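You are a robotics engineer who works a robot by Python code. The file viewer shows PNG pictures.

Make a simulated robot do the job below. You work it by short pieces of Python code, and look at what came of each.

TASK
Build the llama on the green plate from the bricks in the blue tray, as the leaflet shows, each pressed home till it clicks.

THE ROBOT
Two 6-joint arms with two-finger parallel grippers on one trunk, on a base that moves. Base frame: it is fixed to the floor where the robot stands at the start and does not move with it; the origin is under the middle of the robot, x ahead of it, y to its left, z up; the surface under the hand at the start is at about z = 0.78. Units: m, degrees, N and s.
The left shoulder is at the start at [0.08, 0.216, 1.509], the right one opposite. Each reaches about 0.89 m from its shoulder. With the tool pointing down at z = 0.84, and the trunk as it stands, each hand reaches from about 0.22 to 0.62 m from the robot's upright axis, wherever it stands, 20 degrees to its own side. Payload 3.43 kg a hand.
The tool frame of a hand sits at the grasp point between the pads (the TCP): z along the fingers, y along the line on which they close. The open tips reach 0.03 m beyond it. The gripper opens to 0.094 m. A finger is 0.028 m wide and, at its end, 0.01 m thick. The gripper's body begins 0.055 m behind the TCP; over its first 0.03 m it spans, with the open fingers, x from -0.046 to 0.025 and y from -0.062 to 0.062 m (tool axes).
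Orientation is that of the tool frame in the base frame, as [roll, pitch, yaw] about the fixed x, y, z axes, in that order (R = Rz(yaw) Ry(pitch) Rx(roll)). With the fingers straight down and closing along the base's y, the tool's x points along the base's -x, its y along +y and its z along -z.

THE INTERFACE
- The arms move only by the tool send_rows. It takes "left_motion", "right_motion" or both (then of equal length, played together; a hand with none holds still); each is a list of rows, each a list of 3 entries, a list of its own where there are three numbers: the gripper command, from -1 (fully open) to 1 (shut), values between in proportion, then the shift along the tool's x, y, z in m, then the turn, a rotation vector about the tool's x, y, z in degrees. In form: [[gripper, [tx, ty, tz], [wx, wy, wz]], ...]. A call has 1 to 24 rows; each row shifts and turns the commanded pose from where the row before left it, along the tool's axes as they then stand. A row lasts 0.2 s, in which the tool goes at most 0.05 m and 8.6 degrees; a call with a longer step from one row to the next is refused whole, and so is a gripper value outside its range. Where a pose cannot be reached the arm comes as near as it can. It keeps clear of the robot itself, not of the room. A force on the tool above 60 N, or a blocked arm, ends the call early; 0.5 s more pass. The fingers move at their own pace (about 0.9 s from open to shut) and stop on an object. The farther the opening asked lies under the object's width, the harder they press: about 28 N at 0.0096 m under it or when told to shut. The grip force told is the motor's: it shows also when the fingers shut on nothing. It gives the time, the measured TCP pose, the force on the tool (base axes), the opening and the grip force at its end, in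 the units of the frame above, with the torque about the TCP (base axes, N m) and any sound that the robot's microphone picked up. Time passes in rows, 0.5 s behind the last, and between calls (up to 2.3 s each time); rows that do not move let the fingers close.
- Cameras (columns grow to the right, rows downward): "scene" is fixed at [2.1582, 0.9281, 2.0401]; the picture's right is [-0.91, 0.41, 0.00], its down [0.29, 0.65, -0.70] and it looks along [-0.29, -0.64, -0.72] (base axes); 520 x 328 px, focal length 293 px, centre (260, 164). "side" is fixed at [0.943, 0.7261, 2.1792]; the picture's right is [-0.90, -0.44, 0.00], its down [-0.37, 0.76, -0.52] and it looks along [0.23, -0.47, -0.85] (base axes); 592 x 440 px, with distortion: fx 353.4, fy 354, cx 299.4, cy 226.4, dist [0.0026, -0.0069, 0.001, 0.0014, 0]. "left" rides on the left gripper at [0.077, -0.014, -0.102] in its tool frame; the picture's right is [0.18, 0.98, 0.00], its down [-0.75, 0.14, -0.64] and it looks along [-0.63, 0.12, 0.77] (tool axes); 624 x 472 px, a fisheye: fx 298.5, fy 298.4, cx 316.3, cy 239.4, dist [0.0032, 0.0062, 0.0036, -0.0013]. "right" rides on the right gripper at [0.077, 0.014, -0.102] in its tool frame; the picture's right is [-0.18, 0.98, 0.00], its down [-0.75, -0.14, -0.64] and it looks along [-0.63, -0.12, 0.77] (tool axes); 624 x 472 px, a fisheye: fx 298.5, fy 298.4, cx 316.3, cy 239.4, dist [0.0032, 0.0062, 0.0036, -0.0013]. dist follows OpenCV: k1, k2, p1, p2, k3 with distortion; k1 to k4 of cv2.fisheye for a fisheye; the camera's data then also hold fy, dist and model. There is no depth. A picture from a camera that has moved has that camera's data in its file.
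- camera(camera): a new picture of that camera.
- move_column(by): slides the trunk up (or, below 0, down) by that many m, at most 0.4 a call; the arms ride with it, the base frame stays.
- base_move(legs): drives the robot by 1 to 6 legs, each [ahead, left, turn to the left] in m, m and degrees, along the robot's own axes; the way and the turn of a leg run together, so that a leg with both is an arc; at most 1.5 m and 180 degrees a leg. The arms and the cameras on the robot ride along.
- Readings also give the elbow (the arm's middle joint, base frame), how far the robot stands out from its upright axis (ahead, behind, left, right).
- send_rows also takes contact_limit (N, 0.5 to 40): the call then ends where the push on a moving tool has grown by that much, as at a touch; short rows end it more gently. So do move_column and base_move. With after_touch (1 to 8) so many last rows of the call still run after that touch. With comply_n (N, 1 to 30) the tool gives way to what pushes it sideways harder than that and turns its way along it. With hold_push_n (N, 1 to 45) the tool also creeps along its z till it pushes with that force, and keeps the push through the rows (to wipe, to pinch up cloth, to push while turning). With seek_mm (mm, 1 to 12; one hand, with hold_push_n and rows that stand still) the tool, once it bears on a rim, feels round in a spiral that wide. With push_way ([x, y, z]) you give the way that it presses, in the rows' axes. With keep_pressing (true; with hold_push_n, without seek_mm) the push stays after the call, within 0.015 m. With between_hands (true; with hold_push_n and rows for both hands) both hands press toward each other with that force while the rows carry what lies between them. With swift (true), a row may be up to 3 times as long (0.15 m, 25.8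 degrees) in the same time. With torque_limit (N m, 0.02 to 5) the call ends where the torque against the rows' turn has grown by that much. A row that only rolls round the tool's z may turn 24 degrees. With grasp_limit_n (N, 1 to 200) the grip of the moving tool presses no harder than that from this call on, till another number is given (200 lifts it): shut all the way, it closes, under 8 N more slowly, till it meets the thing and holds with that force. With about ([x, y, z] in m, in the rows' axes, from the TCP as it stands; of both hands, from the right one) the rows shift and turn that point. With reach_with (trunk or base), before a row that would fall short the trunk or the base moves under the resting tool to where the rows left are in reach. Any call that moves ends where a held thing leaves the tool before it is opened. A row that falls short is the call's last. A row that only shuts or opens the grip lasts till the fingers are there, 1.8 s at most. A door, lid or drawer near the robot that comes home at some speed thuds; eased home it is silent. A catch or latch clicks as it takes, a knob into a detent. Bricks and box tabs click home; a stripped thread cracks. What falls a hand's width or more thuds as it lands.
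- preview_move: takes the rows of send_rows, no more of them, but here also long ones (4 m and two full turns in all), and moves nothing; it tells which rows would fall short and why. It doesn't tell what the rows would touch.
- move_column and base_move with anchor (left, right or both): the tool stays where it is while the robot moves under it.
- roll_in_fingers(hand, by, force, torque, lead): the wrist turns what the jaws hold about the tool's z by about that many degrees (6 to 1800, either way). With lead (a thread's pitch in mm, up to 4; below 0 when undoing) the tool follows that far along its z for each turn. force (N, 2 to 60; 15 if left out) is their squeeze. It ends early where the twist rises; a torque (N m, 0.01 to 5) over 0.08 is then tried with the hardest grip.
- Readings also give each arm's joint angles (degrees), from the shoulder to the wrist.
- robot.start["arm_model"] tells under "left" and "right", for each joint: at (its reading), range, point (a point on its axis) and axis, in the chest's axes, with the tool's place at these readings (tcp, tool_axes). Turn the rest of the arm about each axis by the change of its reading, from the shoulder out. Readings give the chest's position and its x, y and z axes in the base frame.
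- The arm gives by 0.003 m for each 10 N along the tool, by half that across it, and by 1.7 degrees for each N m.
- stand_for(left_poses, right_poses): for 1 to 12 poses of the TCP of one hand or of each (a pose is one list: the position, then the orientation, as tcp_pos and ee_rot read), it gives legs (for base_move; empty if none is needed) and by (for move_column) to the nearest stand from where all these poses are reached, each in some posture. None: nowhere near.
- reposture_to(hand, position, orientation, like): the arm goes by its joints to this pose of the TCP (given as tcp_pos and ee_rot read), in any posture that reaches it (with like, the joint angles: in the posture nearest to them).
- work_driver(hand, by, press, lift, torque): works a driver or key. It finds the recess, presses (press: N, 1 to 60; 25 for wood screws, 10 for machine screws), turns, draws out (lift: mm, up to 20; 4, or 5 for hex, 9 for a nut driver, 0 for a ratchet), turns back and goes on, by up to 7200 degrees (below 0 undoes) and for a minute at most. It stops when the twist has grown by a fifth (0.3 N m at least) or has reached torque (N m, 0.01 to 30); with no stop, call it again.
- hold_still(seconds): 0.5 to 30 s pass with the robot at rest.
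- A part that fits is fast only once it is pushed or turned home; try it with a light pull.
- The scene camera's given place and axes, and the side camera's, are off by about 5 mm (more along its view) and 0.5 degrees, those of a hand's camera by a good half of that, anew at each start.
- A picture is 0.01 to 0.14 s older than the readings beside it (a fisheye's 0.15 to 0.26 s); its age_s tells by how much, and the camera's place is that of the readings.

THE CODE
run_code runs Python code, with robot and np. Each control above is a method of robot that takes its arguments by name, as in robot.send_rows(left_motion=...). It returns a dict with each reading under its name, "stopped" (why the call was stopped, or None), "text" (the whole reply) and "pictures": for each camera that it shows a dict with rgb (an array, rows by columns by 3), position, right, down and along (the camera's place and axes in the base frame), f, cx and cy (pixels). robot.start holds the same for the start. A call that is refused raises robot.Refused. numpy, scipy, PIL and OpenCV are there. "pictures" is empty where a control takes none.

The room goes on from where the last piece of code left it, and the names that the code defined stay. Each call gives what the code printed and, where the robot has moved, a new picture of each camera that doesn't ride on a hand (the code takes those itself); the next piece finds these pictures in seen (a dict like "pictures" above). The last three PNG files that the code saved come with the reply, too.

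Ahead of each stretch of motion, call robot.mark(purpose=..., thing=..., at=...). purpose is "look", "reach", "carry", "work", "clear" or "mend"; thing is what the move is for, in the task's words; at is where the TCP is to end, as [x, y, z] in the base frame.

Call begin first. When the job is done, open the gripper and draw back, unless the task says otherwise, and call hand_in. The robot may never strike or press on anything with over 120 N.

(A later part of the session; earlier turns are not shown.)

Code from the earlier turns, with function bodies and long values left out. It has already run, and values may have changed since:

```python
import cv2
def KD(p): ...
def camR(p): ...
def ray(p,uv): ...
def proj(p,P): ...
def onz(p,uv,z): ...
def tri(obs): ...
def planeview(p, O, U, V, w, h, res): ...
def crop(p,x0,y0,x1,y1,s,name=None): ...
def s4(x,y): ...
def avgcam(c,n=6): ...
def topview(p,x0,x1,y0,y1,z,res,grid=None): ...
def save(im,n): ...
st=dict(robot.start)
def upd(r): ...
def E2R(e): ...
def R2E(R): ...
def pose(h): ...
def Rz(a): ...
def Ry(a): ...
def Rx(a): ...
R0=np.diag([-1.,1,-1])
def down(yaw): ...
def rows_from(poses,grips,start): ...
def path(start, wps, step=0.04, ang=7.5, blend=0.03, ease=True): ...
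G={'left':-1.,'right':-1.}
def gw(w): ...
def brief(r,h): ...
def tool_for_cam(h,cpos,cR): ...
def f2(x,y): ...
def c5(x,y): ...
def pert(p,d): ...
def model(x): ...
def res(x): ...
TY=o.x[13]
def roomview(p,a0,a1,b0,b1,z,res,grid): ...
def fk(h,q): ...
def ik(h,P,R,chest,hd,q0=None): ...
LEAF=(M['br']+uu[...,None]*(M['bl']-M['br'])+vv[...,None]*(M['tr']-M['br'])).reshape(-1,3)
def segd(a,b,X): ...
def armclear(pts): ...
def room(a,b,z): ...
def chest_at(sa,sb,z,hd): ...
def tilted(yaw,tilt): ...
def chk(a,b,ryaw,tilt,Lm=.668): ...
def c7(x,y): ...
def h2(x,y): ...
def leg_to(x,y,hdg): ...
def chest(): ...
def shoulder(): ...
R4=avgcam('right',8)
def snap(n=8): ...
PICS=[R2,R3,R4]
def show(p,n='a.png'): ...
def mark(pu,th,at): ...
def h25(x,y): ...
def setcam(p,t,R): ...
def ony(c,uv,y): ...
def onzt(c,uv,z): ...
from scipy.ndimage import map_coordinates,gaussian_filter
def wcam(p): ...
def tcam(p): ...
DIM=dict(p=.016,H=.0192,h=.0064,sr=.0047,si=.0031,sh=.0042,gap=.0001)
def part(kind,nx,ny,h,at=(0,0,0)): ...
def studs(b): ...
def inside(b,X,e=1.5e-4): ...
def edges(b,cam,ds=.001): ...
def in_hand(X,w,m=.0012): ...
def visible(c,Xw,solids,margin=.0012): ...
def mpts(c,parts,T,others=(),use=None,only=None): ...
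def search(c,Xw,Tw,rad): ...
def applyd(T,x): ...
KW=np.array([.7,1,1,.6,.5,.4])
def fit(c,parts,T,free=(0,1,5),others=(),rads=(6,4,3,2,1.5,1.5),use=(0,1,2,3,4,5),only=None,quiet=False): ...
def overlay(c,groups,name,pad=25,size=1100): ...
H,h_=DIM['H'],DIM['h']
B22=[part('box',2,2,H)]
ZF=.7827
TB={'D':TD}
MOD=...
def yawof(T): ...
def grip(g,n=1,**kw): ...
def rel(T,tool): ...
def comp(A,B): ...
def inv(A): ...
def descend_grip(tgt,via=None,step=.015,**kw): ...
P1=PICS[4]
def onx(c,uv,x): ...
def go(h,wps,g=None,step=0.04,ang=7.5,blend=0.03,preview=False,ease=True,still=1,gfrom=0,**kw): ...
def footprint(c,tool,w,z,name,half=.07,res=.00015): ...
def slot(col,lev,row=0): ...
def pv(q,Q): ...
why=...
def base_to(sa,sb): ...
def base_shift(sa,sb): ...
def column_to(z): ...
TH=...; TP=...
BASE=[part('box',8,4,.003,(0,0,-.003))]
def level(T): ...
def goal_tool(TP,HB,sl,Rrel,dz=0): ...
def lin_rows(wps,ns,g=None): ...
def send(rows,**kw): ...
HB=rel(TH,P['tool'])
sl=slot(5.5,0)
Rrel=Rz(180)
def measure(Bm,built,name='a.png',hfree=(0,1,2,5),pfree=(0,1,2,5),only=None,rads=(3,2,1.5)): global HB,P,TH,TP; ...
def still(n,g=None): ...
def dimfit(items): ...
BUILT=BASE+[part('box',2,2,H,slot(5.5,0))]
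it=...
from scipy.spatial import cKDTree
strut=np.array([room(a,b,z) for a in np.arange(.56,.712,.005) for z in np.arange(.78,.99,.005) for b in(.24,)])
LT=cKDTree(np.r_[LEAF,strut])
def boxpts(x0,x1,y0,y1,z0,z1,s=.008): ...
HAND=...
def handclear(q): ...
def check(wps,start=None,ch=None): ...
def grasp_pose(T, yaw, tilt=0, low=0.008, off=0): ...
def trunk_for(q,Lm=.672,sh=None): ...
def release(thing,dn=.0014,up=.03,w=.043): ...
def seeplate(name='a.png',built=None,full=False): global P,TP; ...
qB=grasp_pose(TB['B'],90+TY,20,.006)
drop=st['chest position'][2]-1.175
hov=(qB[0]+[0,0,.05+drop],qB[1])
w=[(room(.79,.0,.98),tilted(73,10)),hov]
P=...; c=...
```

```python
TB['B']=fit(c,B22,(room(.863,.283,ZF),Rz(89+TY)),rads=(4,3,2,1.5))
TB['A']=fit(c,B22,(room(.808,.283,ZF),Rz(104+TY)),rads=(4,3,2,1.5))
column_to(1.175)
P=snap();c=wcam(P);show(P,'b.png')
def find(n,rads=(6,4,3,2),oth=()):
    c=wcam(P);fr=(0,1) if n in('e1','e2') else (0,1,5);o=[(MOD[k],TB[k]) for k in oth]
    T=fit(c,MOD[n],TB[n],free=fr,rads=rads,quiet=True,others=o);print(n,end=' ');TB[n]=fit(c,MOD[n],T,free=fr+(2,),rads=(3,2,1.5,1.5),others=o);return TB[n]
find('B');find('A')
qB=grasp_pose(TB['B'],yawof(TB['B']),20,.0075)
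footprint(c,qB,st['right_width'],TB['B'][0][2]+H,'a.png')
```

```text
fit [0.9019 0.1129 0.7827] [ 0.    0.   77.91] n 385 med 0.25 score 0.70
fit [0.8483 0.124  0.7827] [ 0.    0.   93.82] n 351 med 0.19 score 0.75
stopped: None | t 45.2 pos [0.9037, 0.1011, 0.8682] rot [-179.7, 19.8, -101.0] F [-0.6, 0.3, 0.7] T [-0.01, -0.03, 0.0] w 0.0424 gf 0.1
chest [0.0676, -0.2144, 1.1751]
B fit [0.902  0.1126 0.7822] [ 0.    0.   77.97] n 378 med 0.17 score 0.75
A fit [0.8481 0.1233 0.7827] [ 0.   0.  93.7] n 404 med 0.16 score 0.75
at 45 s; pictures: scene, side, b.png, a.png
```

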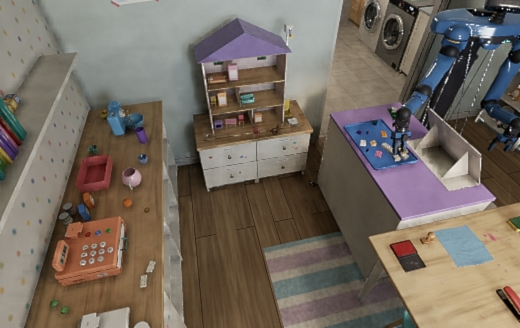

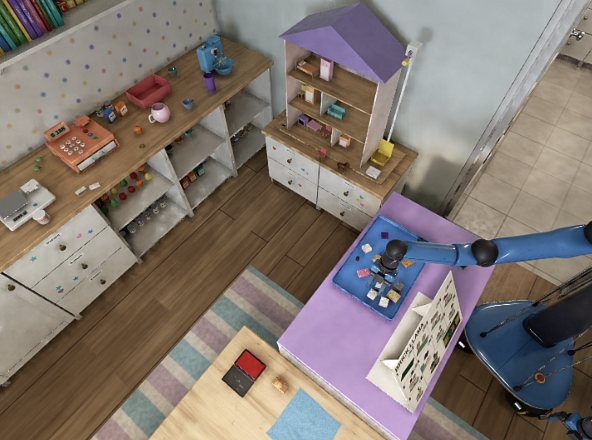

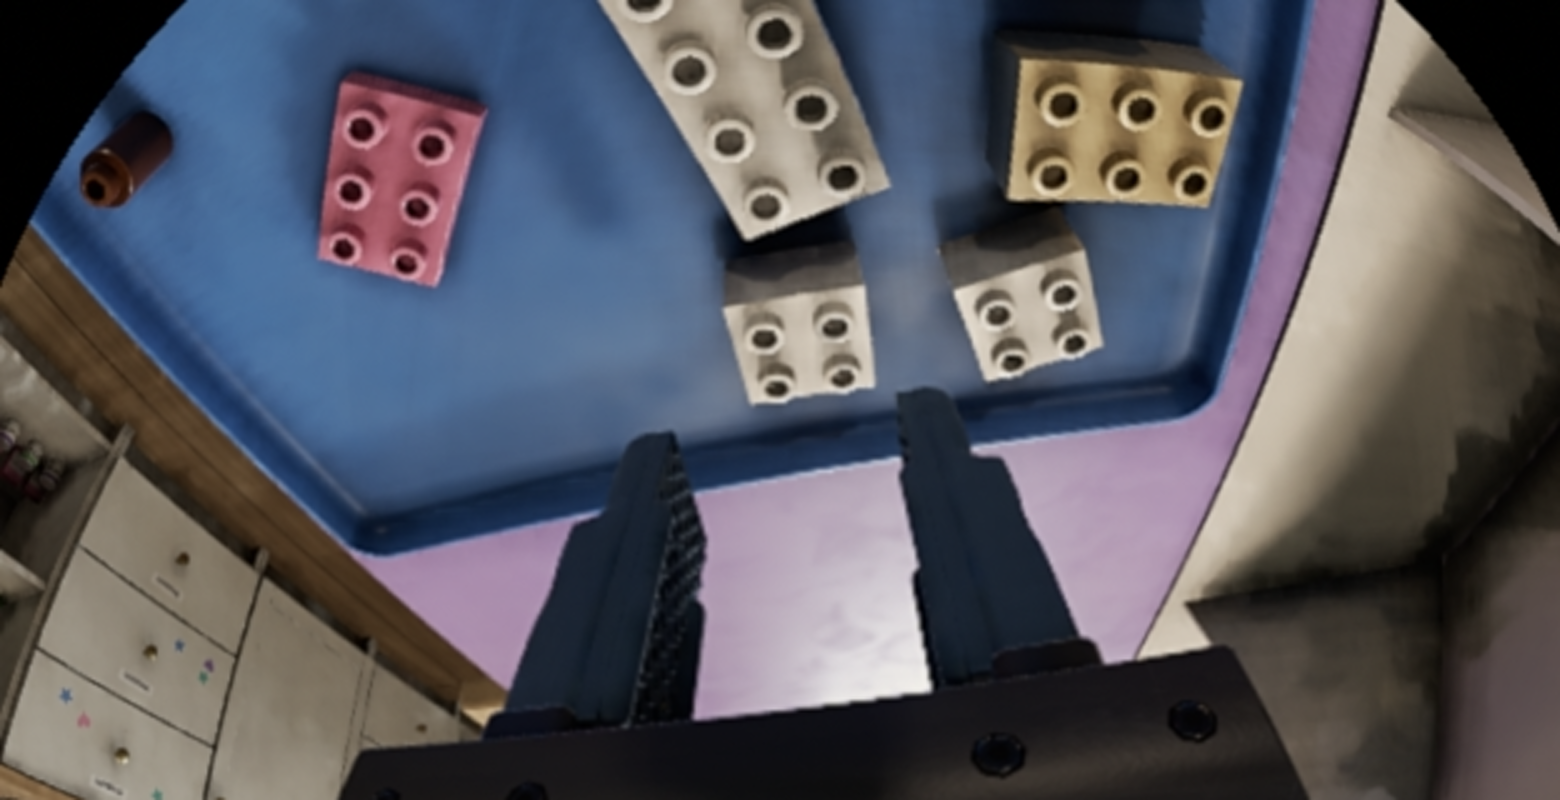

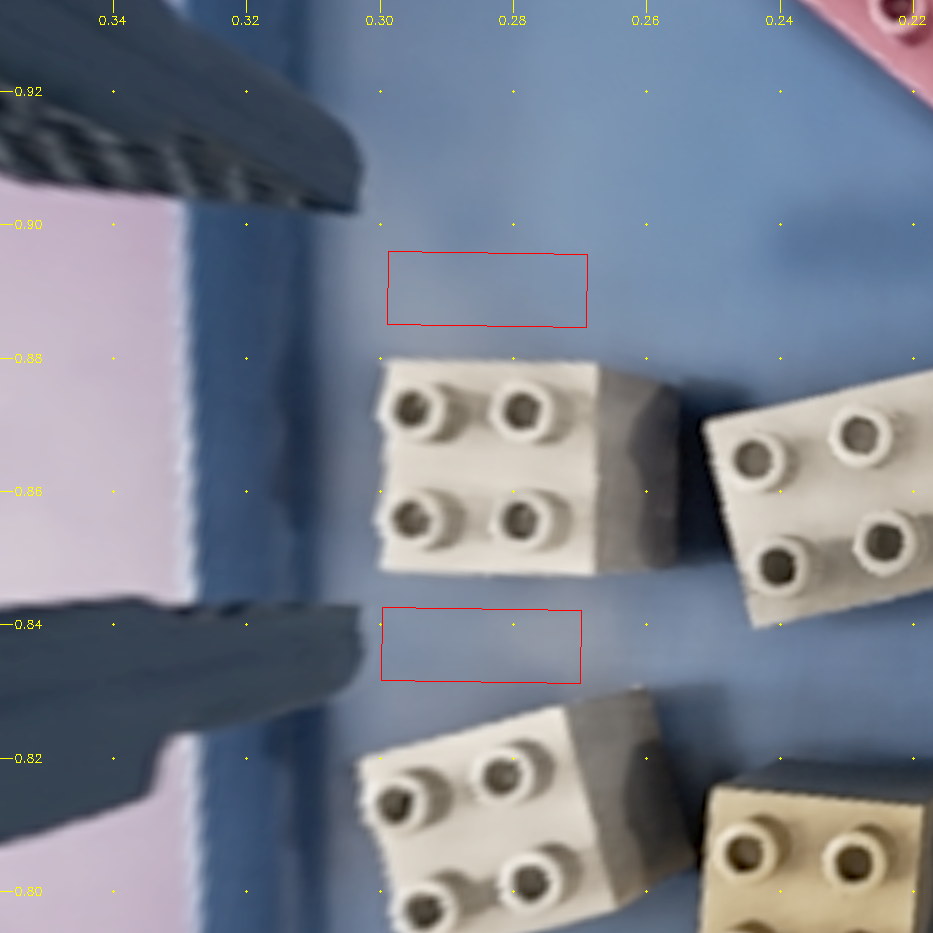

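```python
TB['tan']=(room(.791,.234,ZF),Rz(-4+TY));find('tan');find('pink')
def part(kind,nx,ny,h,at=(0,0,0)): return dict(kind=kind,nx=nx,ny=ny,h=h,at=np.array(at,float))
TB['body']=(room(.8655,.201,ZF),Rz(103+TY));find('body')
find('e1')
def pick(n,q,via=None,minw=.027):
    global P,HB
    r=go('right',(via or [])+[q],step=.014,blend=.008,contact_limit=4)
    P=snap(4);T=find(n,rads=(4,3,2));e=rel(T,P['tool']);print('between fingers',e[0]*1000)
    if r['stopped'] or abs(e[0][1])>.003 or fit.last['score']<.3: show(P,'a.png');print('NOT GRIPPED');return False
    r=grip(1,1,grasp_limit_n=20)
    P=snap();c=wcam(P);T=comp(P['tool'],e)
    T=fit(c,MOD[n],T,free=(0,1,2) if n in('e1','e2') else (0,1,2,5),rads=(4,3,2,1.5,1.5));HB=rel(T,P['tool']);print('in hand',HB[0]*1000,R2E(R0@HB[1]))
    overlay(c,[(MOD[n],T)],'a.png',25)
    return r['right_width']>minw
qB=grasp_pose(TB['B'],yawof(TB['B']),20,.0067)
check([qB])
if go('right',[qB],preview=True): ok=pick('B',qB,[(qB[0]+[0,0,.025],qB[1])])
```

```text
tan fit [0.8212 0.0804 0.7824] [  0.     0.   -16.15] n 575 med 0.15 score 0.72
pink fit [0.9644 0.0324 0.7839] [ 0.    0.   39.78] n 537 med 0.59 score 0.31
body fit [0.8881 0.0311 0.7826] [ 0.    0.   91.86] n 462 med 0.20 score 0.73
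e1 fit [ 1.0102 -0.0181  0.788 ] [  0.     0.   -11.06] n 137 med 0.76 score 0.16
hand clear 0.089 forearm axis 0.075 ikerr 0.0 min pitch 62.1 min elbow 30 end q [ 35.  62.   0.  30.  16. -80. -53.]
3 every row is in reach | forearm axis to leaflet 0.075
stopped: None | t 47.7 pos [0.9008, 0.106, 0.82] rot [179.5, 19.8, -102.2] F [0.1, -0.9, -1.0] T [0.0, 0.02, -0.02] w 0.0424 gf 0.1
    {"right joints allow a turn about the tool's z of": [220.0, -110.0]}
B fit [0.9038 0.1145 0.7815] [ 0.    0.   78.07] n 382 med 0.21 score 0.72
between fingers [ 4.6336 -1.4755 39.193 ]
stopped: None | t 48.6 pos [0.9012, 0.1064, 0.8197] rot [179.5, 19.8, -102.2] F [0.3, -0.5, 0.0] T [0.01, -0.02, 0.0] w 0.0311 gf 19.1
    {'left_mean force': [0.06, 0.12, -0.08], 'right_mean force': [-0.03, 0.05, -0.03], "right joints allow a turn about the tool's z of": [220.0, -110.0]}
fit [0.9043 0.1152 0.7818] [ 0.    0.   73.15] n 319 med 0.60 score 0.33
in hand [ 4.164  -1.5612 38.8232] [-2.2012 19.6882 -5.1203]
at 49 s; pictures: scene, side, a.png
```

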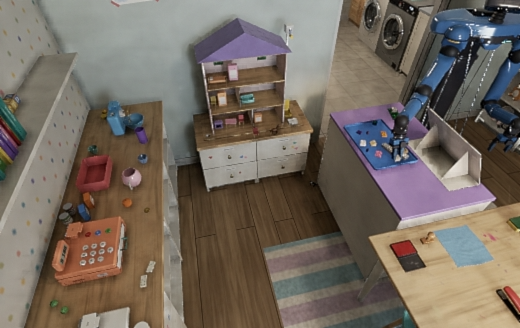

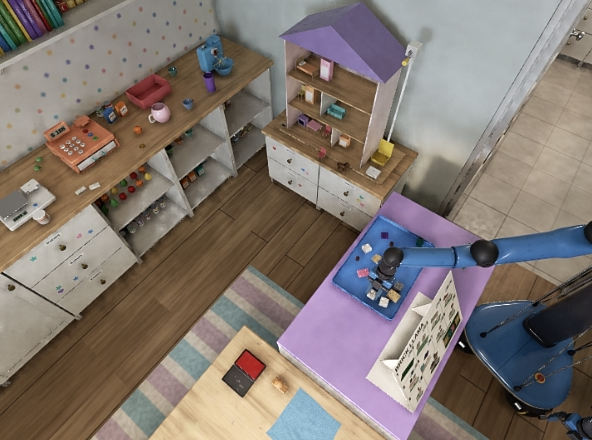

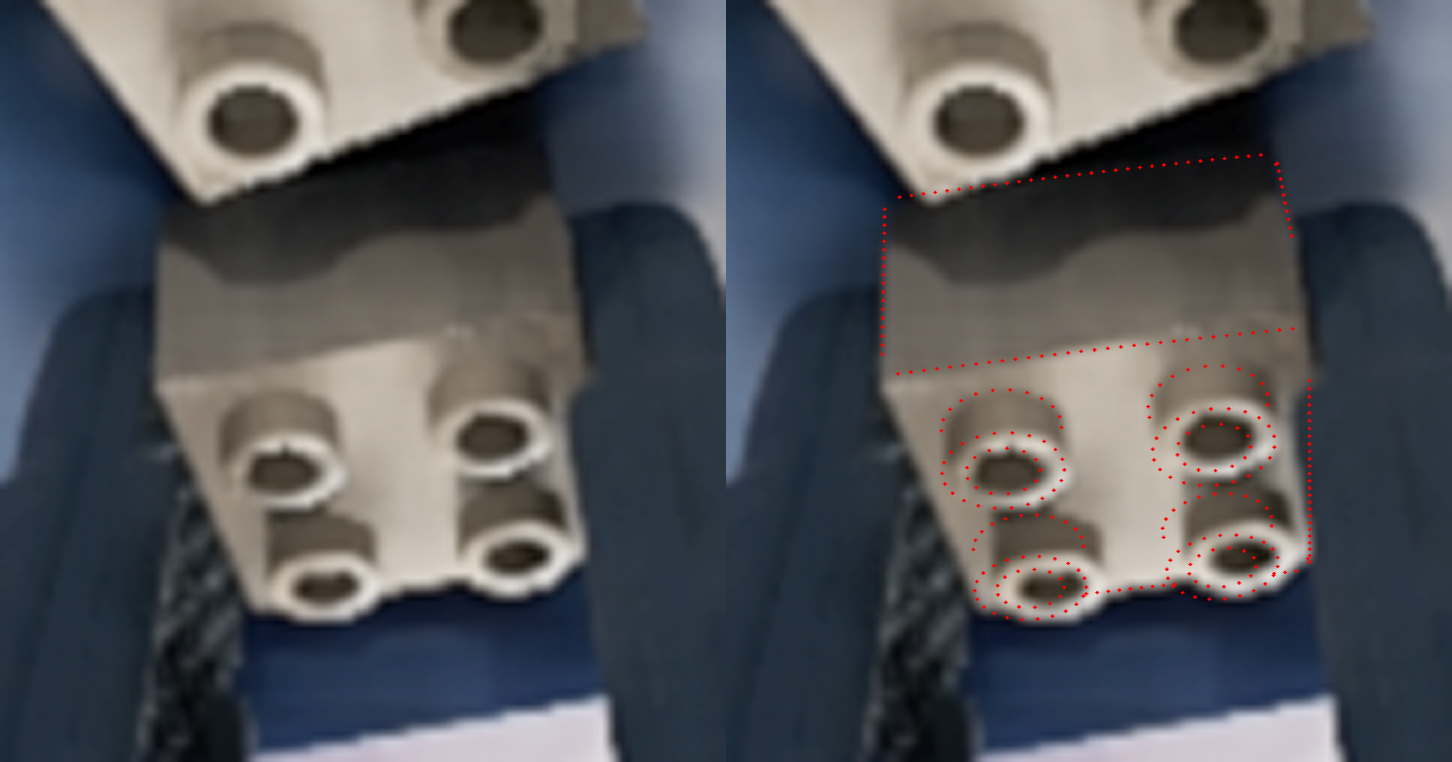

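```python
def square(e,keepyaw=False):
    z=e[1][:,2].copy();z[1]=0;z/=np.linalg.norm(z);y=np.array([0,1.,0]);Q=np.array([np.cross(y,z),y,z]).T
    a=yawof((0,Q.T@e[1]));a=a if keepyaw else round(a/90)*90
    return np.array([e[0][0],-.00015,e[0][2]]),Q@Rz(a)
def coarse(c,parts,T,others=(),span=.006,step=.0007,yaws=(0,),only=None):
    Pm,Tn,K=mpts(c,parts,T,others,None,only);g=[gaussian_filter(c['rgb'].astype(float),(.7,.7,0),order=o) for o in((0,1,0),(1,0,0))]
    best=(-1,T)
    for yw in yaws:
        R=Rz(yw)@T[1];X=Pm@R.T+T[0];uv=proj(c,X);tg=proj(c,X+Tn@R.T*1e-4)-uv;tg/=np.linalg.norm(tg,axis=1)[:,None]+1e-12
        Jx=(proj(c,X+[.001,0,0])-uv)/.001;Jy=(proj(c,X+[0,.001,0])-uv)/.001
        s=np.arange(-span,span+1e-6,step);dx,dy=[a.ravel() for a in np.meshgrid(s,s)]
        Q=(uv+dx[:,None,None]*Jx+dy[:,None,None]*Jy).astype(np.float32)
        gx,gy=[cv2.remap(a.astype(np.float32),Q[...,0],Q[...,1],cv2.INTER_LINEAR) for a in g]
        sc=(np.sqrt(np.linalg.norm(-gx*tg[:,1:2]+gy*tg[:,0:1],axis=2))*KW[K]).sum(1);i=sc.argmax()
        if sc[i]>best[0]: best=(sc[i],(T[0]+[dx[i],dy[i],0],R))
    return best[1]
def find(n,oth=(),span=.006,yaws=(0,),rads=None):
    c=wcam(P);fr=(0,1) if n in('e1','e2') else (0,1,5);o=[(MOD[k],TB[k]) for k in oth]
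    T=coarse(c,MOD[n],TB[n],o,span,yaws=yaws);print(n,end=' ');TB[n]=fit(c,MOD[n],T,free=fr+(2,),rads=(2,2,1.5,1.5),others=o);return TB[n]
def pick(n,q,via=None,minw=.027,oth=(),force=20):
    global P,HB
    r=go('right',(via or [])+[q],step=.014,blend=.008,contact_limit=4)
    P=snap(4);T=find(n,oth);e=rel(T,P['tool']);print('between fingers',e[0]*1000)
    if r['stopped'] or abs(e[0][1])>.003 or fit.last['score']<.3: show(P,'a.png');print('NOT GRIPPED');return False
    r=grip(1,1,grasp_limit_n=force)
    P=snap();c=wcam(P);T=comp(P['tool'],square(e,MOD[n][0]['kind']=='round'))
    T=fit(c,MOD[n],T,free=(0,1,2) if n in('e1','e2') else (0,1,2,5),rads=(2,2,1.5,1.5),others=[(MOD[k],TB[k]) for k in oth]);HB=rel(T,P['tool']);print('in hand',HB[0]*1000,R2E(R0@HB[1]))
    overlay(c,[(MOD[n],T)],'a.png',25)
    return r['right_width']>minw
def measure(Bm,built,name='a.png',hfree=(0,1,2,5),pfree=(0,1,2,5),only=None,span=.004,six=True):
    global P,TH,TP,HB
    P=snap();c=wcam(P)
    TH=fit(c,Bm,comp(P['tool'],HB),free=hfree,rads=(2,2,1.5,1.5),others=[(built,TP)] if False else ());o=[(Bm,TH)]
    if six: fit(c,Bm,TH,free=range(6),rads=(1.5,1.5))
    TP=coarse(c,built,level(TP),o,span,only=only);TP=fit(c,built,TP,free=pfree,rads=(3,2,1.5,1.5),others=o,only=only)
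    if six: fit(c,built,TP,free=range(6),rads=(1.5,1.5),others=o,only=only)
    HB=rel(TH,P['tool']);e=rel(TH,TP)
    print('in hand',HB[0]*1000,R2E(R0@HB[1]),'| off slot mm',(e[0]-sl)*1000,R2E(e[1]@Rrel.T))
    overlay(c,[(built,TP),(Bm,TH)],name,10)
c=wcam(P);T=fit(c,B22,comp(P['tool'],square(rel(TB['B'],PICS[-2]['tool']))),free=(0,1,2,5),rads=(2,2,1.5,1.5));HB=rel(T,P['tool']);print(HB[0],R2E(R0@HB[1]))
HB=square(HB)
sl=slot(1.5,0);Rrel=Rz(180);TP=(np.r_[TP[0][:2],.784],TP[1])
gt=goal_tool(TP,HB,sl,Rrel);mark('carry','white 2x2 brick (hind leg)',gt[0])
column_to(1.42)
w=[(room(.79,.02,.99),tilted(72,20)),goal_tool(TP,HB,sl,Rrel,.06),goal_tool(TP,HB,sl,Rrel,.016)]
check(w)
if go('right',w,preview=True):
    go('right',w,blend=.035,step=.045)
    measure(B22,BUILT);show(P,'b.png')
```

```text
fit [0.9029 0.1146 0.7822] [ 0.47  0.   78.08] n 304 med 0.23 score 0.60
[ 0.0048 -0.0002  0.0381] [ 0.04   19.8016  0.1181]
stopped: None | t 52.2 pos [0.9005, 0.1051, 1.0633] rot [179.5, 19.8, -102.2] F [0.0, 0.6, 0.8] T [0.0, 0.02, 0.0] w 0.0305 gf 18.7
chest [0.0671, -0.214, 1.4194]
hand clear 0.083 forearm axis 0.177 ikerr 0.0 min pitch -12.7 min elbow 39 end q [ 69. -13.   0. 104.  19. -86. -74.]
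16 right hand would fall short: row 15, 16 (row 15: the arm would meet the robot's body; short by 0.004 m and 0.0 degrees; another posture of the arm reaches the last pose; with reach_with the robot looks for a place from which the rows are in reach) | forearm axis to leaflet 0.177
at 52 s; pictures: scene, side
```

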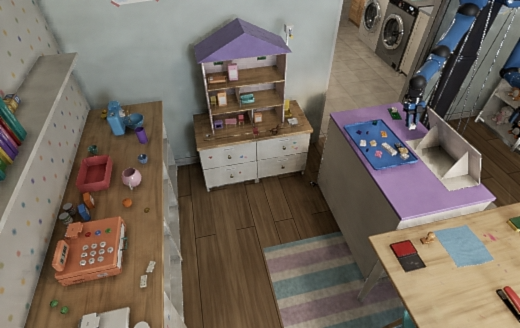

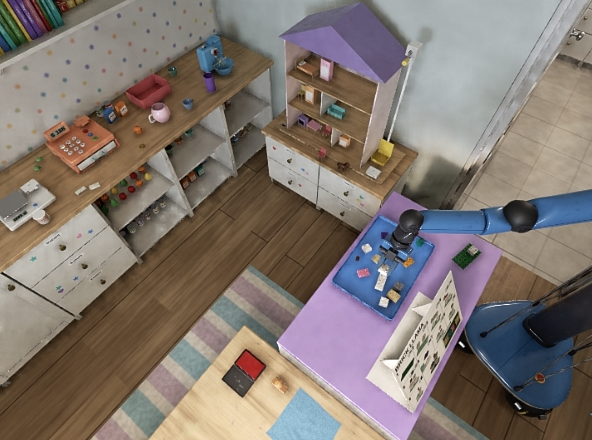

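```python
def pv(q,Q):
    s0=pose('right');rows=rows_from([(room(.79,.02,.95),Q),(q,Q)],[G['right']]*2,s0)
    return robot.preview_move(right_motion=rows)['text']
cc,hh=chest();sh=shoulder()
for Q,nm in((gt[1],'tilt'),(down(65.2),'down')):
  for z in(.74,.78,.82,.86,.9):
    for az in(-15,3):
        d=Rz(az+TY)@[1,0,0];lo,hi=.22,.32;o_=Q[:,2]*.205;o_[2]=0
        for i in range(6):
            m=(lo+hi)/2;t=pv(np.r_[(sh+d*m)[:2],z]+o_,Q)
            if 'every row' in t: hi=m
            else: lo=m;why=t[t.find('('):][:70]
        q,pts,e=ik('right',np.r_[(sh+d*hi)[:2],z]+o_,Q,cc,hh);el=Rz(-hh)@(pts[3]-np.r_[cc[:2],0])
        print(nm,z,az,round(hi,3),q.round(1),el.round(3),why)
print(trunk_for(gt))
```

```text
tilt 0.74 -15 0.242 [ 87.1 -14.    0.   87.4  20.5 -74.9 -97. ] [ 0.077 -0.164  1.059] (row 2: the arm would meet the robot's body; short by 0.008 m and 0.0 
tilt 0.74 3 0.251 [ 69.1 -12.6   0.   86.3  20.3 -69.  -79.9] [ 0.064 -0.175  1.058] (row 2: the arm would meet the robot's body; short by 0.005 m and 0.0 
tilt 0.78 -15 0.256 [ 87.1 -14.    0.   95.   20.  -82.  -94.3] [ 0.077 -0.164  1.059] (row 2: the arm would meet the robot's body; short by 0.006 m and 0.0 
tilt 0.78 3 0.265 [ 69.1 -12.6   0.   93.8  19.5 -76.1 -77.2] [ 0.064 -0.175  1.058] (row 2: the arm would meet the robot's body; short by 0.004 m and 0.0 
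tilt 0.82 -15 0.264 [ 87.1 -14.1   0.  102.5  19.8 -88.9 -91.8] [ 0.077 -0.163  1.059] (row 2: the arm would meet the robot's body; short by 0.005 m and 0.0 
tilt 0.82 3 0.273 [ 69.1 -12.7   0.  101.2  19.1 -83.1 -74.7] [ 0.064 -0.175  1.058] (row 2: the arm would meet the robot's body; short by 0.003 m and 0.0 
tilt 0.86 -15 0.267 [ 87.1 -14.2   0.  109.7  19.9 -95.6 -89.4] [ 0.077 -0.163  1.059] (row 2: the arm would meet the robot's body; short by 0.006 m and 0.0 
tilt 0.86 3 0.275 [ 69.1 -12.9   0.  108.6  18.9 -89.8 -72.4] [ 0.064 -0.174  1.058] (row 2: the arm would meet the robot's body; short by 0.006 m and 0.0 
tilt 0.9 -15 0.265 [  87.1  -14.1    0.   116.8   20.3 -102.4  -86.9] [ 0.077 -0.163  1.059] (row 2: the arm would meet the robot's body; short by 0.004 m and 0.0 
tilt 0.9 3 0.273 [ 69.1 -12.9   0.  115.8  19.1 -96.6 -70. ] [ 0.064 -0.174  1.058] (row 2: the arm would meet the robot's body; short by 0.004 m and 0.0 
down 0.74 -15 0.248 [ 87.1 -13.8   0.   89.6  -0.  -75.8 -91.3] [ 0.077 -0.165  1.059] (row 2: the arm would meet the robot's body; short by 0.007 m and 0.0 
down 0.74 3 0.256 [ 69.1 -12.6   0.   88.6  -0.  -76.  -73.3] [ 0.064 -0.175  1.058] (row 2: the arm would meet the robot's body; short by 0.006 m and 0.0 
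down 0.78 -15 0.259 [ 87.1 -14.    0.   97.3  -0.  -83.3 -91.3] [ 0.077 -0.164  1.059] (row 2: the arm would meet the robot's body; short by 0.004 m and 0.0 
down 0.78 3 0.268 [ 69.1 -12.6   0.   96.1  -0.  -83.5 -73.3] [ 0.064 -0.176  1.058] (row 2: the arm would meet the robot's body; short by 0.004 m and 0.0 
down 0.82 -15 0.265 [ 87.1 -14.1   0.  104.6  -0.  -90.5 -91.3] [ 0.077 -0.163  1.059] (row 2: the arm would meet the robot's body; short by 0.005 m and 0.0 
down 0.82 3 0.275 [ 69.1 -12.7   0.  103.4  -0.  -90.7 -73.3] [ 0.064 -0.175  1.058] (row 2: the arm would meet the robot's body; short by 0.005 m and 0.0 
down 0.86 -15 0.267 [ 87.1 -14.2   0.  111.8  -0.  -97.7 -91.3] [ 0.077 -0.163  1.059] (row 2: the arm would meet the robot's body; short by 0.005 m and 0.0 
down 0.86 3 0.275 [ 69.1 -12.9   0.  110.8  -0.  -97.9 -73.3] [ 0.064 -0.174  1.058] (row 2: the arm would meet the robot's body; short by 0.006 m and 0.0 
down 0.9 -15 0.264 [  87.1  -14.1    0.   119.    -0.  -104.9  -91.3] [ 0.077 -0.163  1.059] (row 2: the arm would meet the robot's body; short by 0.006 m and 0.0 
down 0.9 3 0.272 [  69.1  -12.9    0.   118.    -0.  -105.1  -73.3] [ 0.064 -0.174  1.058] (row 2: the arm would meet the robot's body; short by 0.006 m and 0.0 
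(np.float64(0.27571002324914284), np.float64(1.6272171435673664))
at 52 s; pictures: scene, side
```

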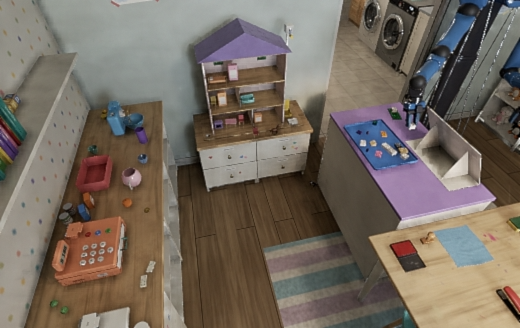

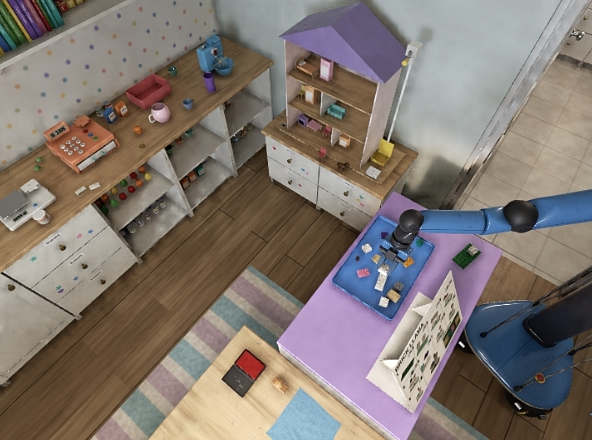

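```python
column_to(1.495)
w=[(room(.79,.02,1.02),tilted(72,20)),goal_tool(TP,HB,sl,Rrel,.055),goal_tool(TP,HB,sl,Rrel,.016)]
check(w)
if go('right',w,preview=True):
    go('right',w,blend=.035,step=.045)
    measure(B22,BUILT);show(P,'b.png')
```

```text
stopped: None | t 53.8 pos [0.8999, 0.1058, 1.14] rot [179.5, 19.8, -102.2] F [-0.3, 0.5, 0.1] T [-0.02, 0.01, 0.01] w 0.0305 gf 18.4
chest [0.0677, -0.215, 1.4946]
hand clear 0.098 forearm axis 0.229 ikerr 0.0 min pitch -10.9 min elbow 39 end q [ 69. -10.   0.  88.  20. -73. -78.]
16 every row is in reach | forearm axis to leaflet 0.229
stopped: None | t 57.4 pos [0.5982, -0.2226, 0.8373] rot [-179.7, 19.9, -114.7] F [0.0, -0.3, 0.5] T [0.0, -0.01, 0.0] w 0.0305 gf 18.2
    {"right joints allow a turn about the tool's z of": [250.0, -90.0]}
fit [ 0.6019 -0.2152  0.8   ] [-0.28 -0.1  65.25] n 303 med 0.19 score 0.70
fit [ 0.602  -0.2154  0.8   ] [-0.63  0.2  64.97] n 301 med 0.21 score 0.72
fit [ 0.5884 -0.2447  0.7843] [   0.      0.   -114.78] n 1329 med 0.25 score 0.56
fit [ 0.5883 -0.2447  0.7843] [   0.05   -0.33 -114.83] n 1327 med 0.23 score 0.58
in hand [ 4.9494 -0.1297 37.9007] [ 0.0172 19.8014  0.0504] | off slot mm [-0.3967  0.0164 15.6989] [0.2821 0.0986 0.0221]
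at 57 s; pictures: scene, side, a.png, b.png
```

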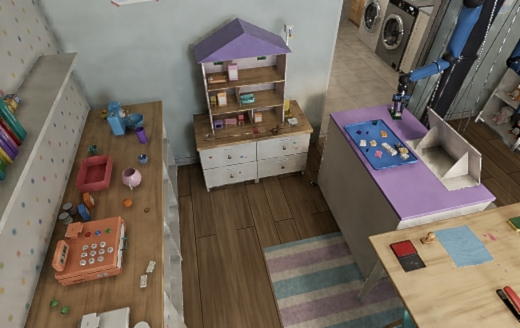

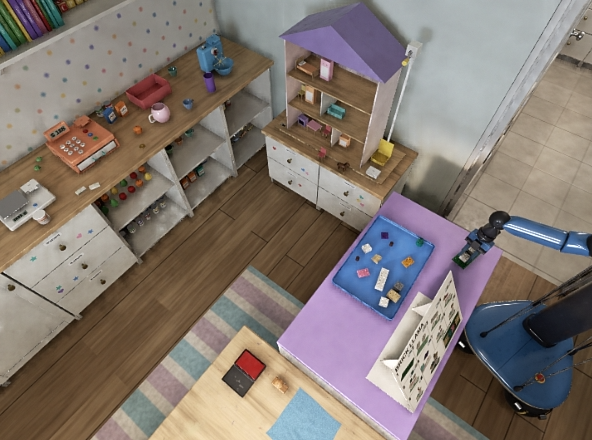

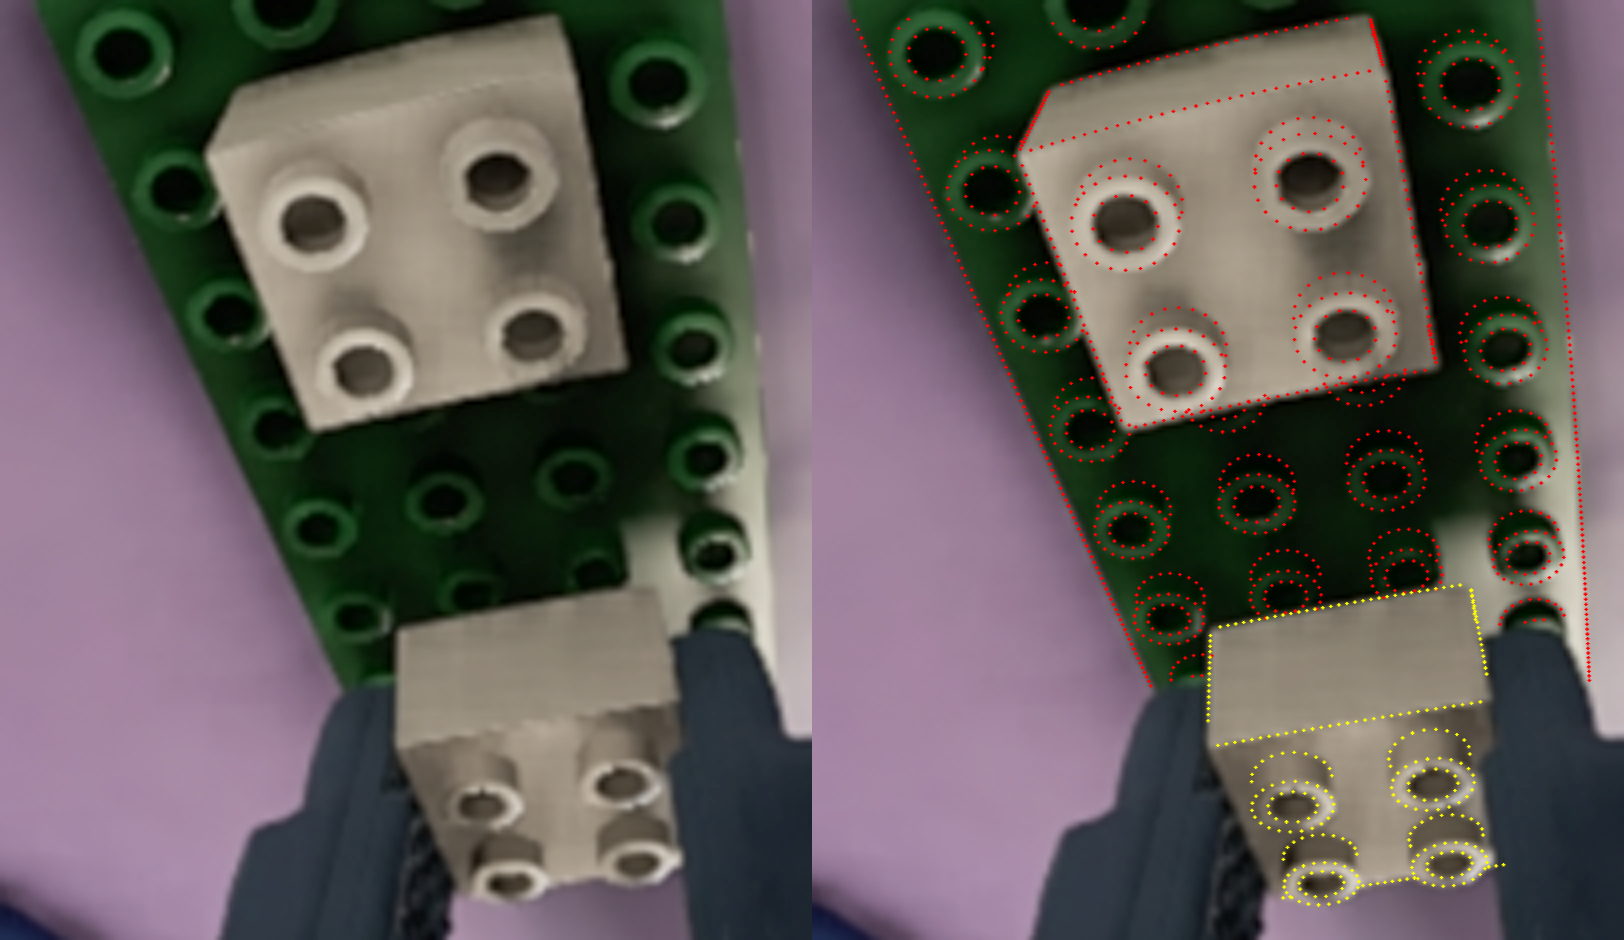

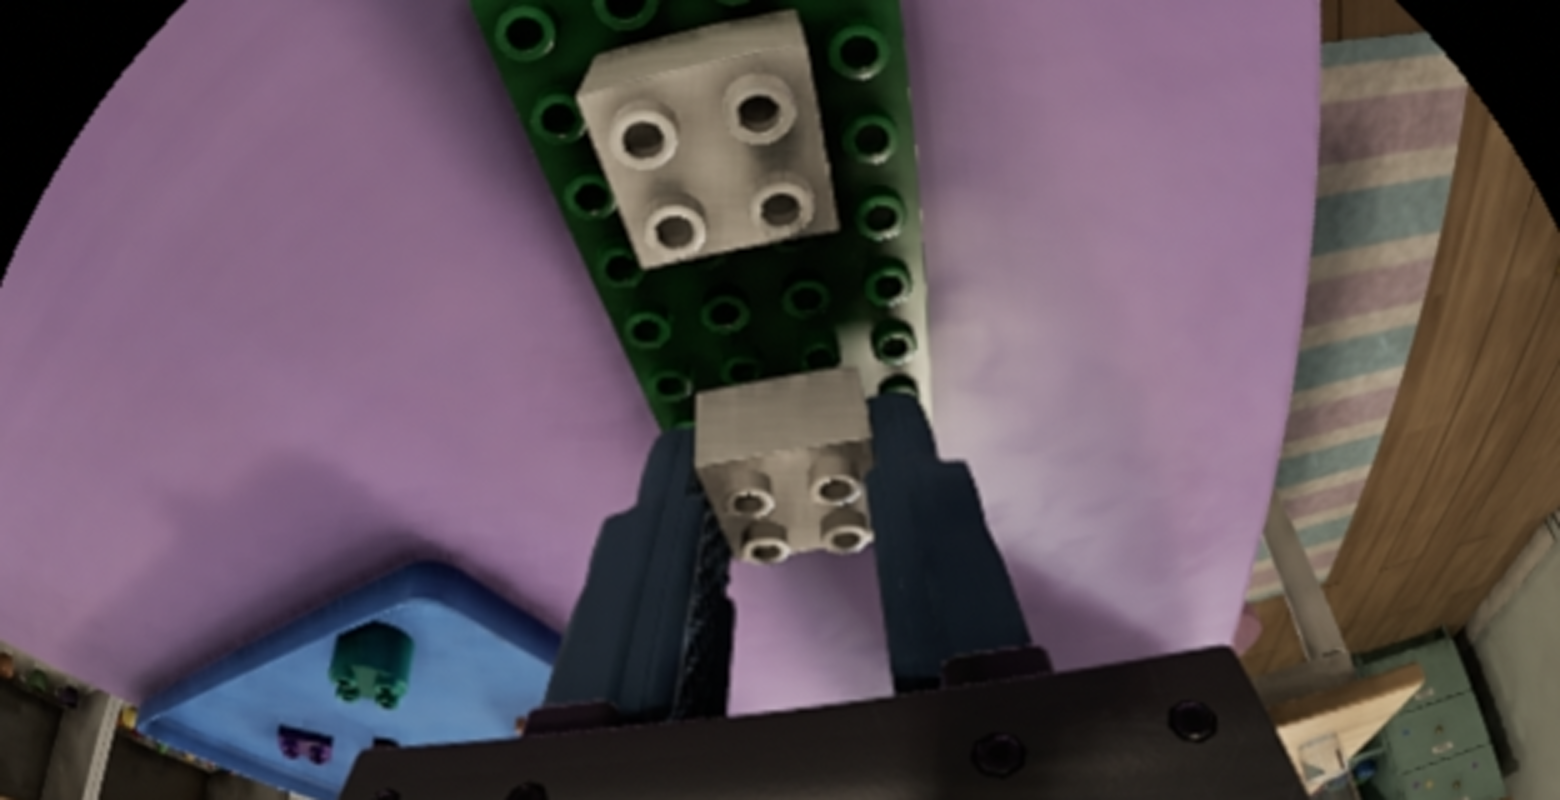

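```python
def touch(Bm,built,**kw):
    h0=(comp(pose('right'),HB)[0]-TP[0]-TP[1]@sl)[2]
    r=send(lin_rows([goal_tool(TP,HB,sl,Rrel,.0065),goal_tool(TP,HB,sl,Rrel,-.001)],[max(1,int(np.ceil((h0-.0065)/.005))),6]),contact_limit=3.5)
    measure(Bm,built,six=False,span=.002,**kw);e=rel(TH,TP)
    return np.linalg.norm((e[0]-sl)[:2])<.0011 and abs(R2E(e[1]@Rrel.T)[2])<2
def press(thing,F=18,n=5,**kw):
    mark('work',thing,goal_tool(TP,HB,sl,Rrel)[0])
    v=pose('right')[1].T@np.array([0,0,-1.])
    if v[2]<.999: kw['push_way']=[float(x) for x in v]
    return send(still(n),hold_push_n=F,grasp_limit_n=200,**kw)
if touch(B22,BUILT):
    r=press('white 2x2 brick (hind leg)')
    measure(B22,BUILT,span=.002)
```

```text
stopped: stopped in row 7 (right hand): the force on the tool changed by as much as was asked; the commanded pose now lies on the row's line, as far along as the tool got | t 59.2 pos [0.5968, -0.2246, 0.8243] rot [-179.8, 20.0, -114.6] F [0.4, 0.7, 2.1] T [0.0, 0.03, 0.0] w 0.0305 gf 18.7
    {"right joints allow a turn about the tool's z of": [250.0, -90.0], 'stopped in row 7 (right hand)': "the force on the tool changed by as much as was asked; the commanded pose now lies on the row's line, as far along as the tool got"}
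fit [ 0.6006 -0.217   0.7869] [-0.19 -0.2  65.47] n 304 med 0.19 score 0.72
fit [ 0.5874 -0.2459  0.7835] [   0.      0.   -114.62] n 1200 med 0.26 score 0.55
in hand [ 4.8525 -0.163  38.0632] [ 0.0488 19.801   0.1431] | off slot mm [0.2493 0.0003 3.335 ] [0.188  0.1986 0.0859]
stopped: None | t 60.4 pos [0.5963, -0.2247, 0.8228] rot [180.0, 19.9, -114.7] F [-2.5, 0.6, 17.8] T [0.05, 0.07, -0.06] w 0.0304 gf 27.2
    {'left_mean force': [-0.06, -0.02, -0.04], 'right_mean force': [-1.98, 0.64, 13.07], "right joints allow a turn about the tool's z of": [250.0, -90.0]}
fit [ 0.5999 -0.2172  0.7854] [ 0.   -0.1  65.39] n 304 med 0.20 score 0.71
fit [ 0.6    -0.2173  0.7854] [-0.31  0.04 65.15] n 302 med 0.19 score 0.72
fit [ 0.5867 -0.2459  0.7841] [   0.      0.   -114.69] n 1194 med 0.28 score 0.55
fit [ 0.5867 -0.2461  0.784 ] [  -0.08   -0.41 -114.75] n 1194 med 0.26 score 0.58
in hand [ 4.8906 -0.1231 37.9866] [ 0.0317 19.8011  0.0927] | off slot mm [ 0.351  -0.0267  1.2892] [-0.0002  0.0989  0.0744]
at 60 s; pictures: scene, side, a.png
```

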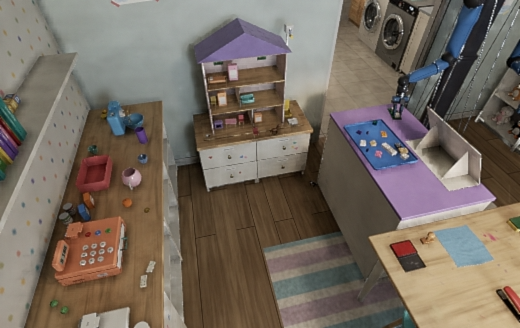

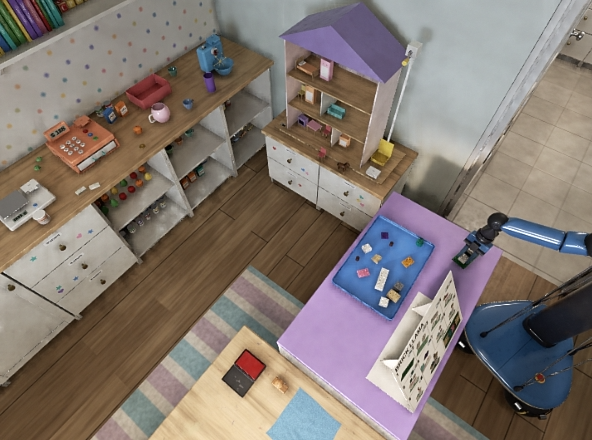

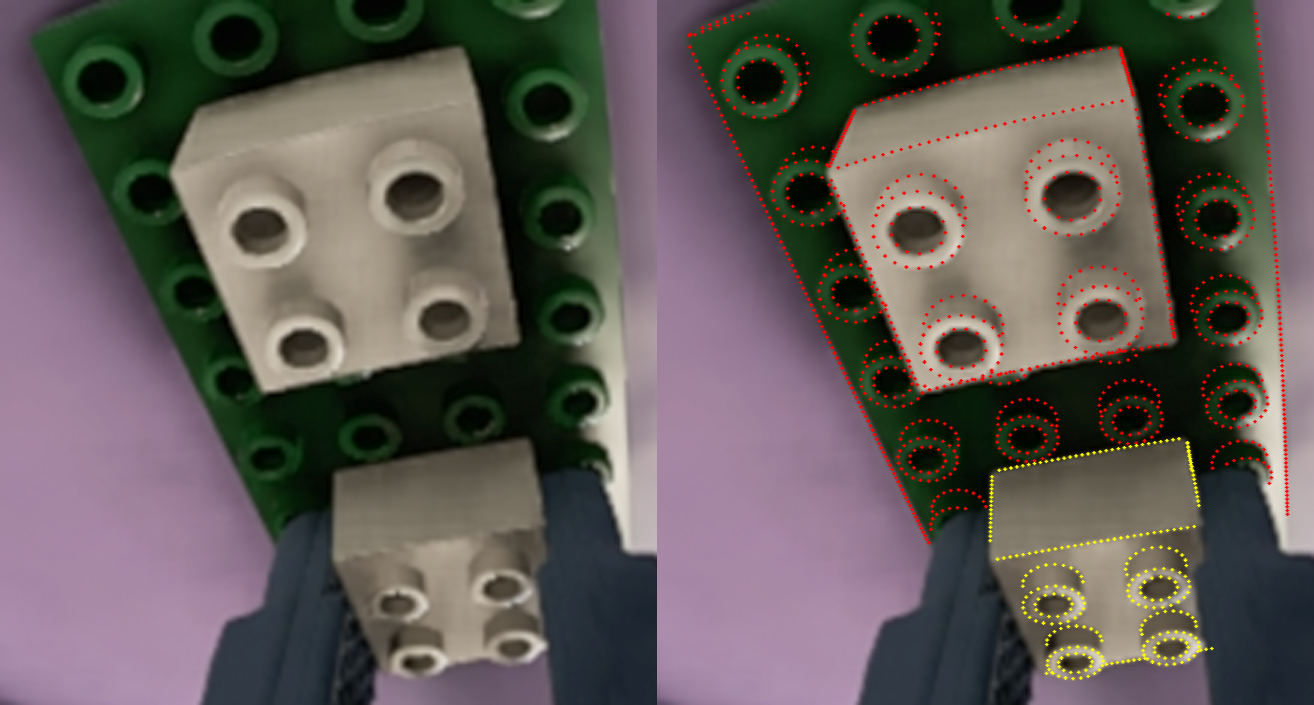

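```python
r=press('white 2x2 brick (hind leg)',27,4)
measure(B22,BUILT,span=.002)
```

```text
stopped: None | t 61.4 pos [0.5963, -0.2248, 0.8228] rot [179.9, 20.1, -114.7] F [-4.4, 2.2, 27.2] T [0.12, 0.1, -0.01] w 0.0304 gf 27.0
    {'left_mean force': [0.05, -0.24, 0.04], 'right_mean force': [-3.59, 1.52, 24.47], "right joints allow a turn about the tool's z of": [250.0, -90.0]}
fit [ 0.5999 -0.2171  0.7854] [ 0.09 -0.3  65.42] n 304 med 0.19 score 0.72
fit [ 0.6    -0.2172  0.7854] [-0.27 -0.19 65.13] n 301 med 0.18 score 0.72
fit [ 0.5867 -0.2459  0.784 ] [   0.     0.  -114.7] n 1191 med 0.28 score 0.54
fit [ 0.5867 -0.246   0.784 ] [  -0.22   -0.33 -114.73] n 1195 med 0.27 score 0.56
in hand [ 4.8927 -0.1226 37.9888] [ 0.0314 19.8011  0.0919] | off slot mm [ 0.3409 -0.093   1.3967] [-0.0938  0.2991  0.1234]
at 61 s; pictures: scene, side, a.png
```

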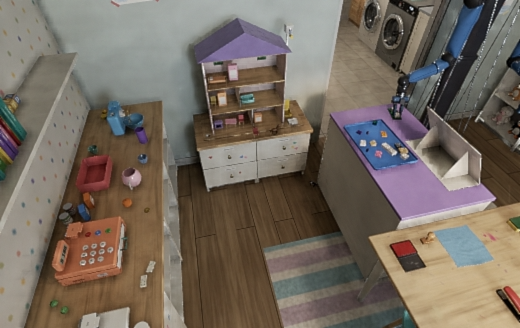

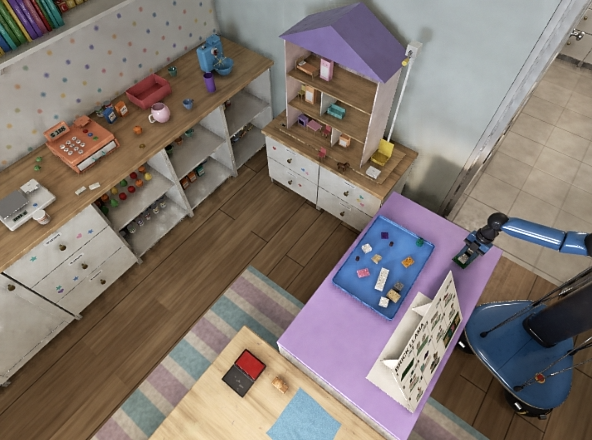

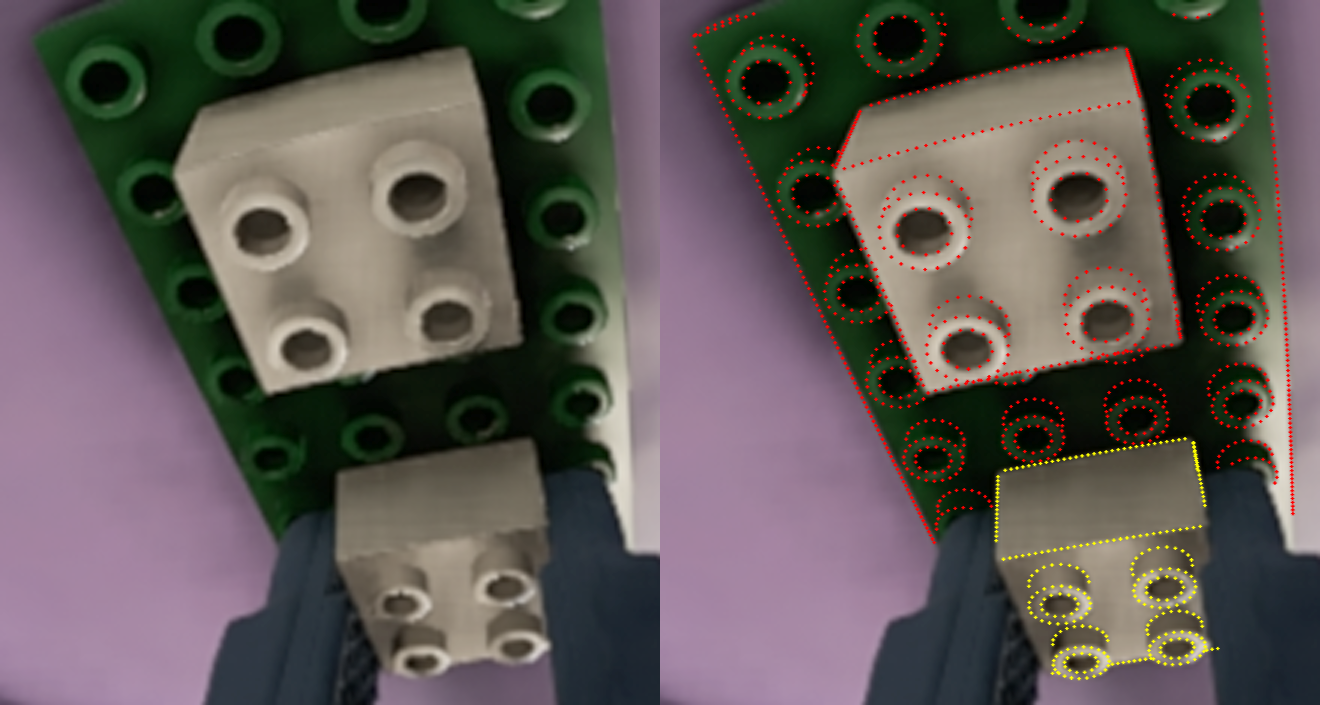

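```python
def ease(n=5):
    v=pose('right')[1].T@np.array([0,0,-1.]);kw={}
    if v[2]<.999: kw['push_way']=[float(x) for x in v]
    return send(still(n),hold_push_n=1,**kw)
def vert(dz,g=None): return [G['right'] if g is None else g,[float(x) for x in pose('right')[1].T@np.array([0,0,dz])],[0,0,0]]
mark('mend','white 2x2 brick (hind leg)',pose('right')[0]+[0,0,.003])
ease()
g=gw(.037)
send(still(1,g)+[vert(.0045,g)]+still(1,g)+still(1,1),grasp_limit_n=20)
HB=(HB[0]+pose('right')[1].T@[0,0,-.004],HB[1])
P=snap(3);c=wcam(P);HB=rel(fit(c,B22,coarse(c,B22,comp(P['tool'],HB),span=.003),free=(0,1,2,5),rads=(3,2,1.5)),P['tool'])
measure(B22,BUILT,span=.003)
```

```text
stopped: None | t 62.6 pos [0.5967, -0.2248, 0.8229] rot [179.7, 19.6, -114.9] F [0.0, -0.2, -0.6] T [0.03, -0.05, -0.03] w 0.0304 gf 27.9
    {'left_mean force': [-0.18, -0.55, -0.02], 'right_mean force': [-1.19, 0.61, 5.88], "right joints allow a turn about the tool's z of": [250.0, -90.0]}
stopped: None | t 64.3 pos [0.5967, -0.2229, 0.8283] rot [179.8, 19.6, -114.8] F [-0.2, -0.8, -0.4] T [0.01, -0.03, -0.03] w 0.0305 gf 18.1
    {'left_mean force': [-0.21, 0.14, 0.06], 'right_mean force': [-0.01, -0.01, 0.37], "right joints allow a turn about the tool's z of": [250.0, -90.0]}
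fit [ 0.6002 -0.2153  0.7868] [ 0.19  0.2  65.27] n 310 med 0.21 score 0.70
fit [ 0.6002 -0.2153  0.7867] [ 0.19  0.2  65.28] n 310 med 0.22 score 0.70
fit [ 0.6005 -0.2154  0.7867] [-0.4   0.26 64.81] n 307 med 0.21 score 0.72
fit [ 0.587  -0.2439  0.7853] [   0.    0. -115.] n 1208 med 0.30 score 0.55
fit [ 0.5869 -0.244   0.7853] [  -0.34   -0.4  -115.05] n 1209 med 0.24 score 0.59
in hand [ 6.0527 -0.1754 41.9611] [ 0.0032 19.8008  0.0078] | off slot mm [ 0.5228 -0.0961  1.4286] [-0.189  -0.2007  0.2758]
at 64 s; pictures: scene, side, a.png
```

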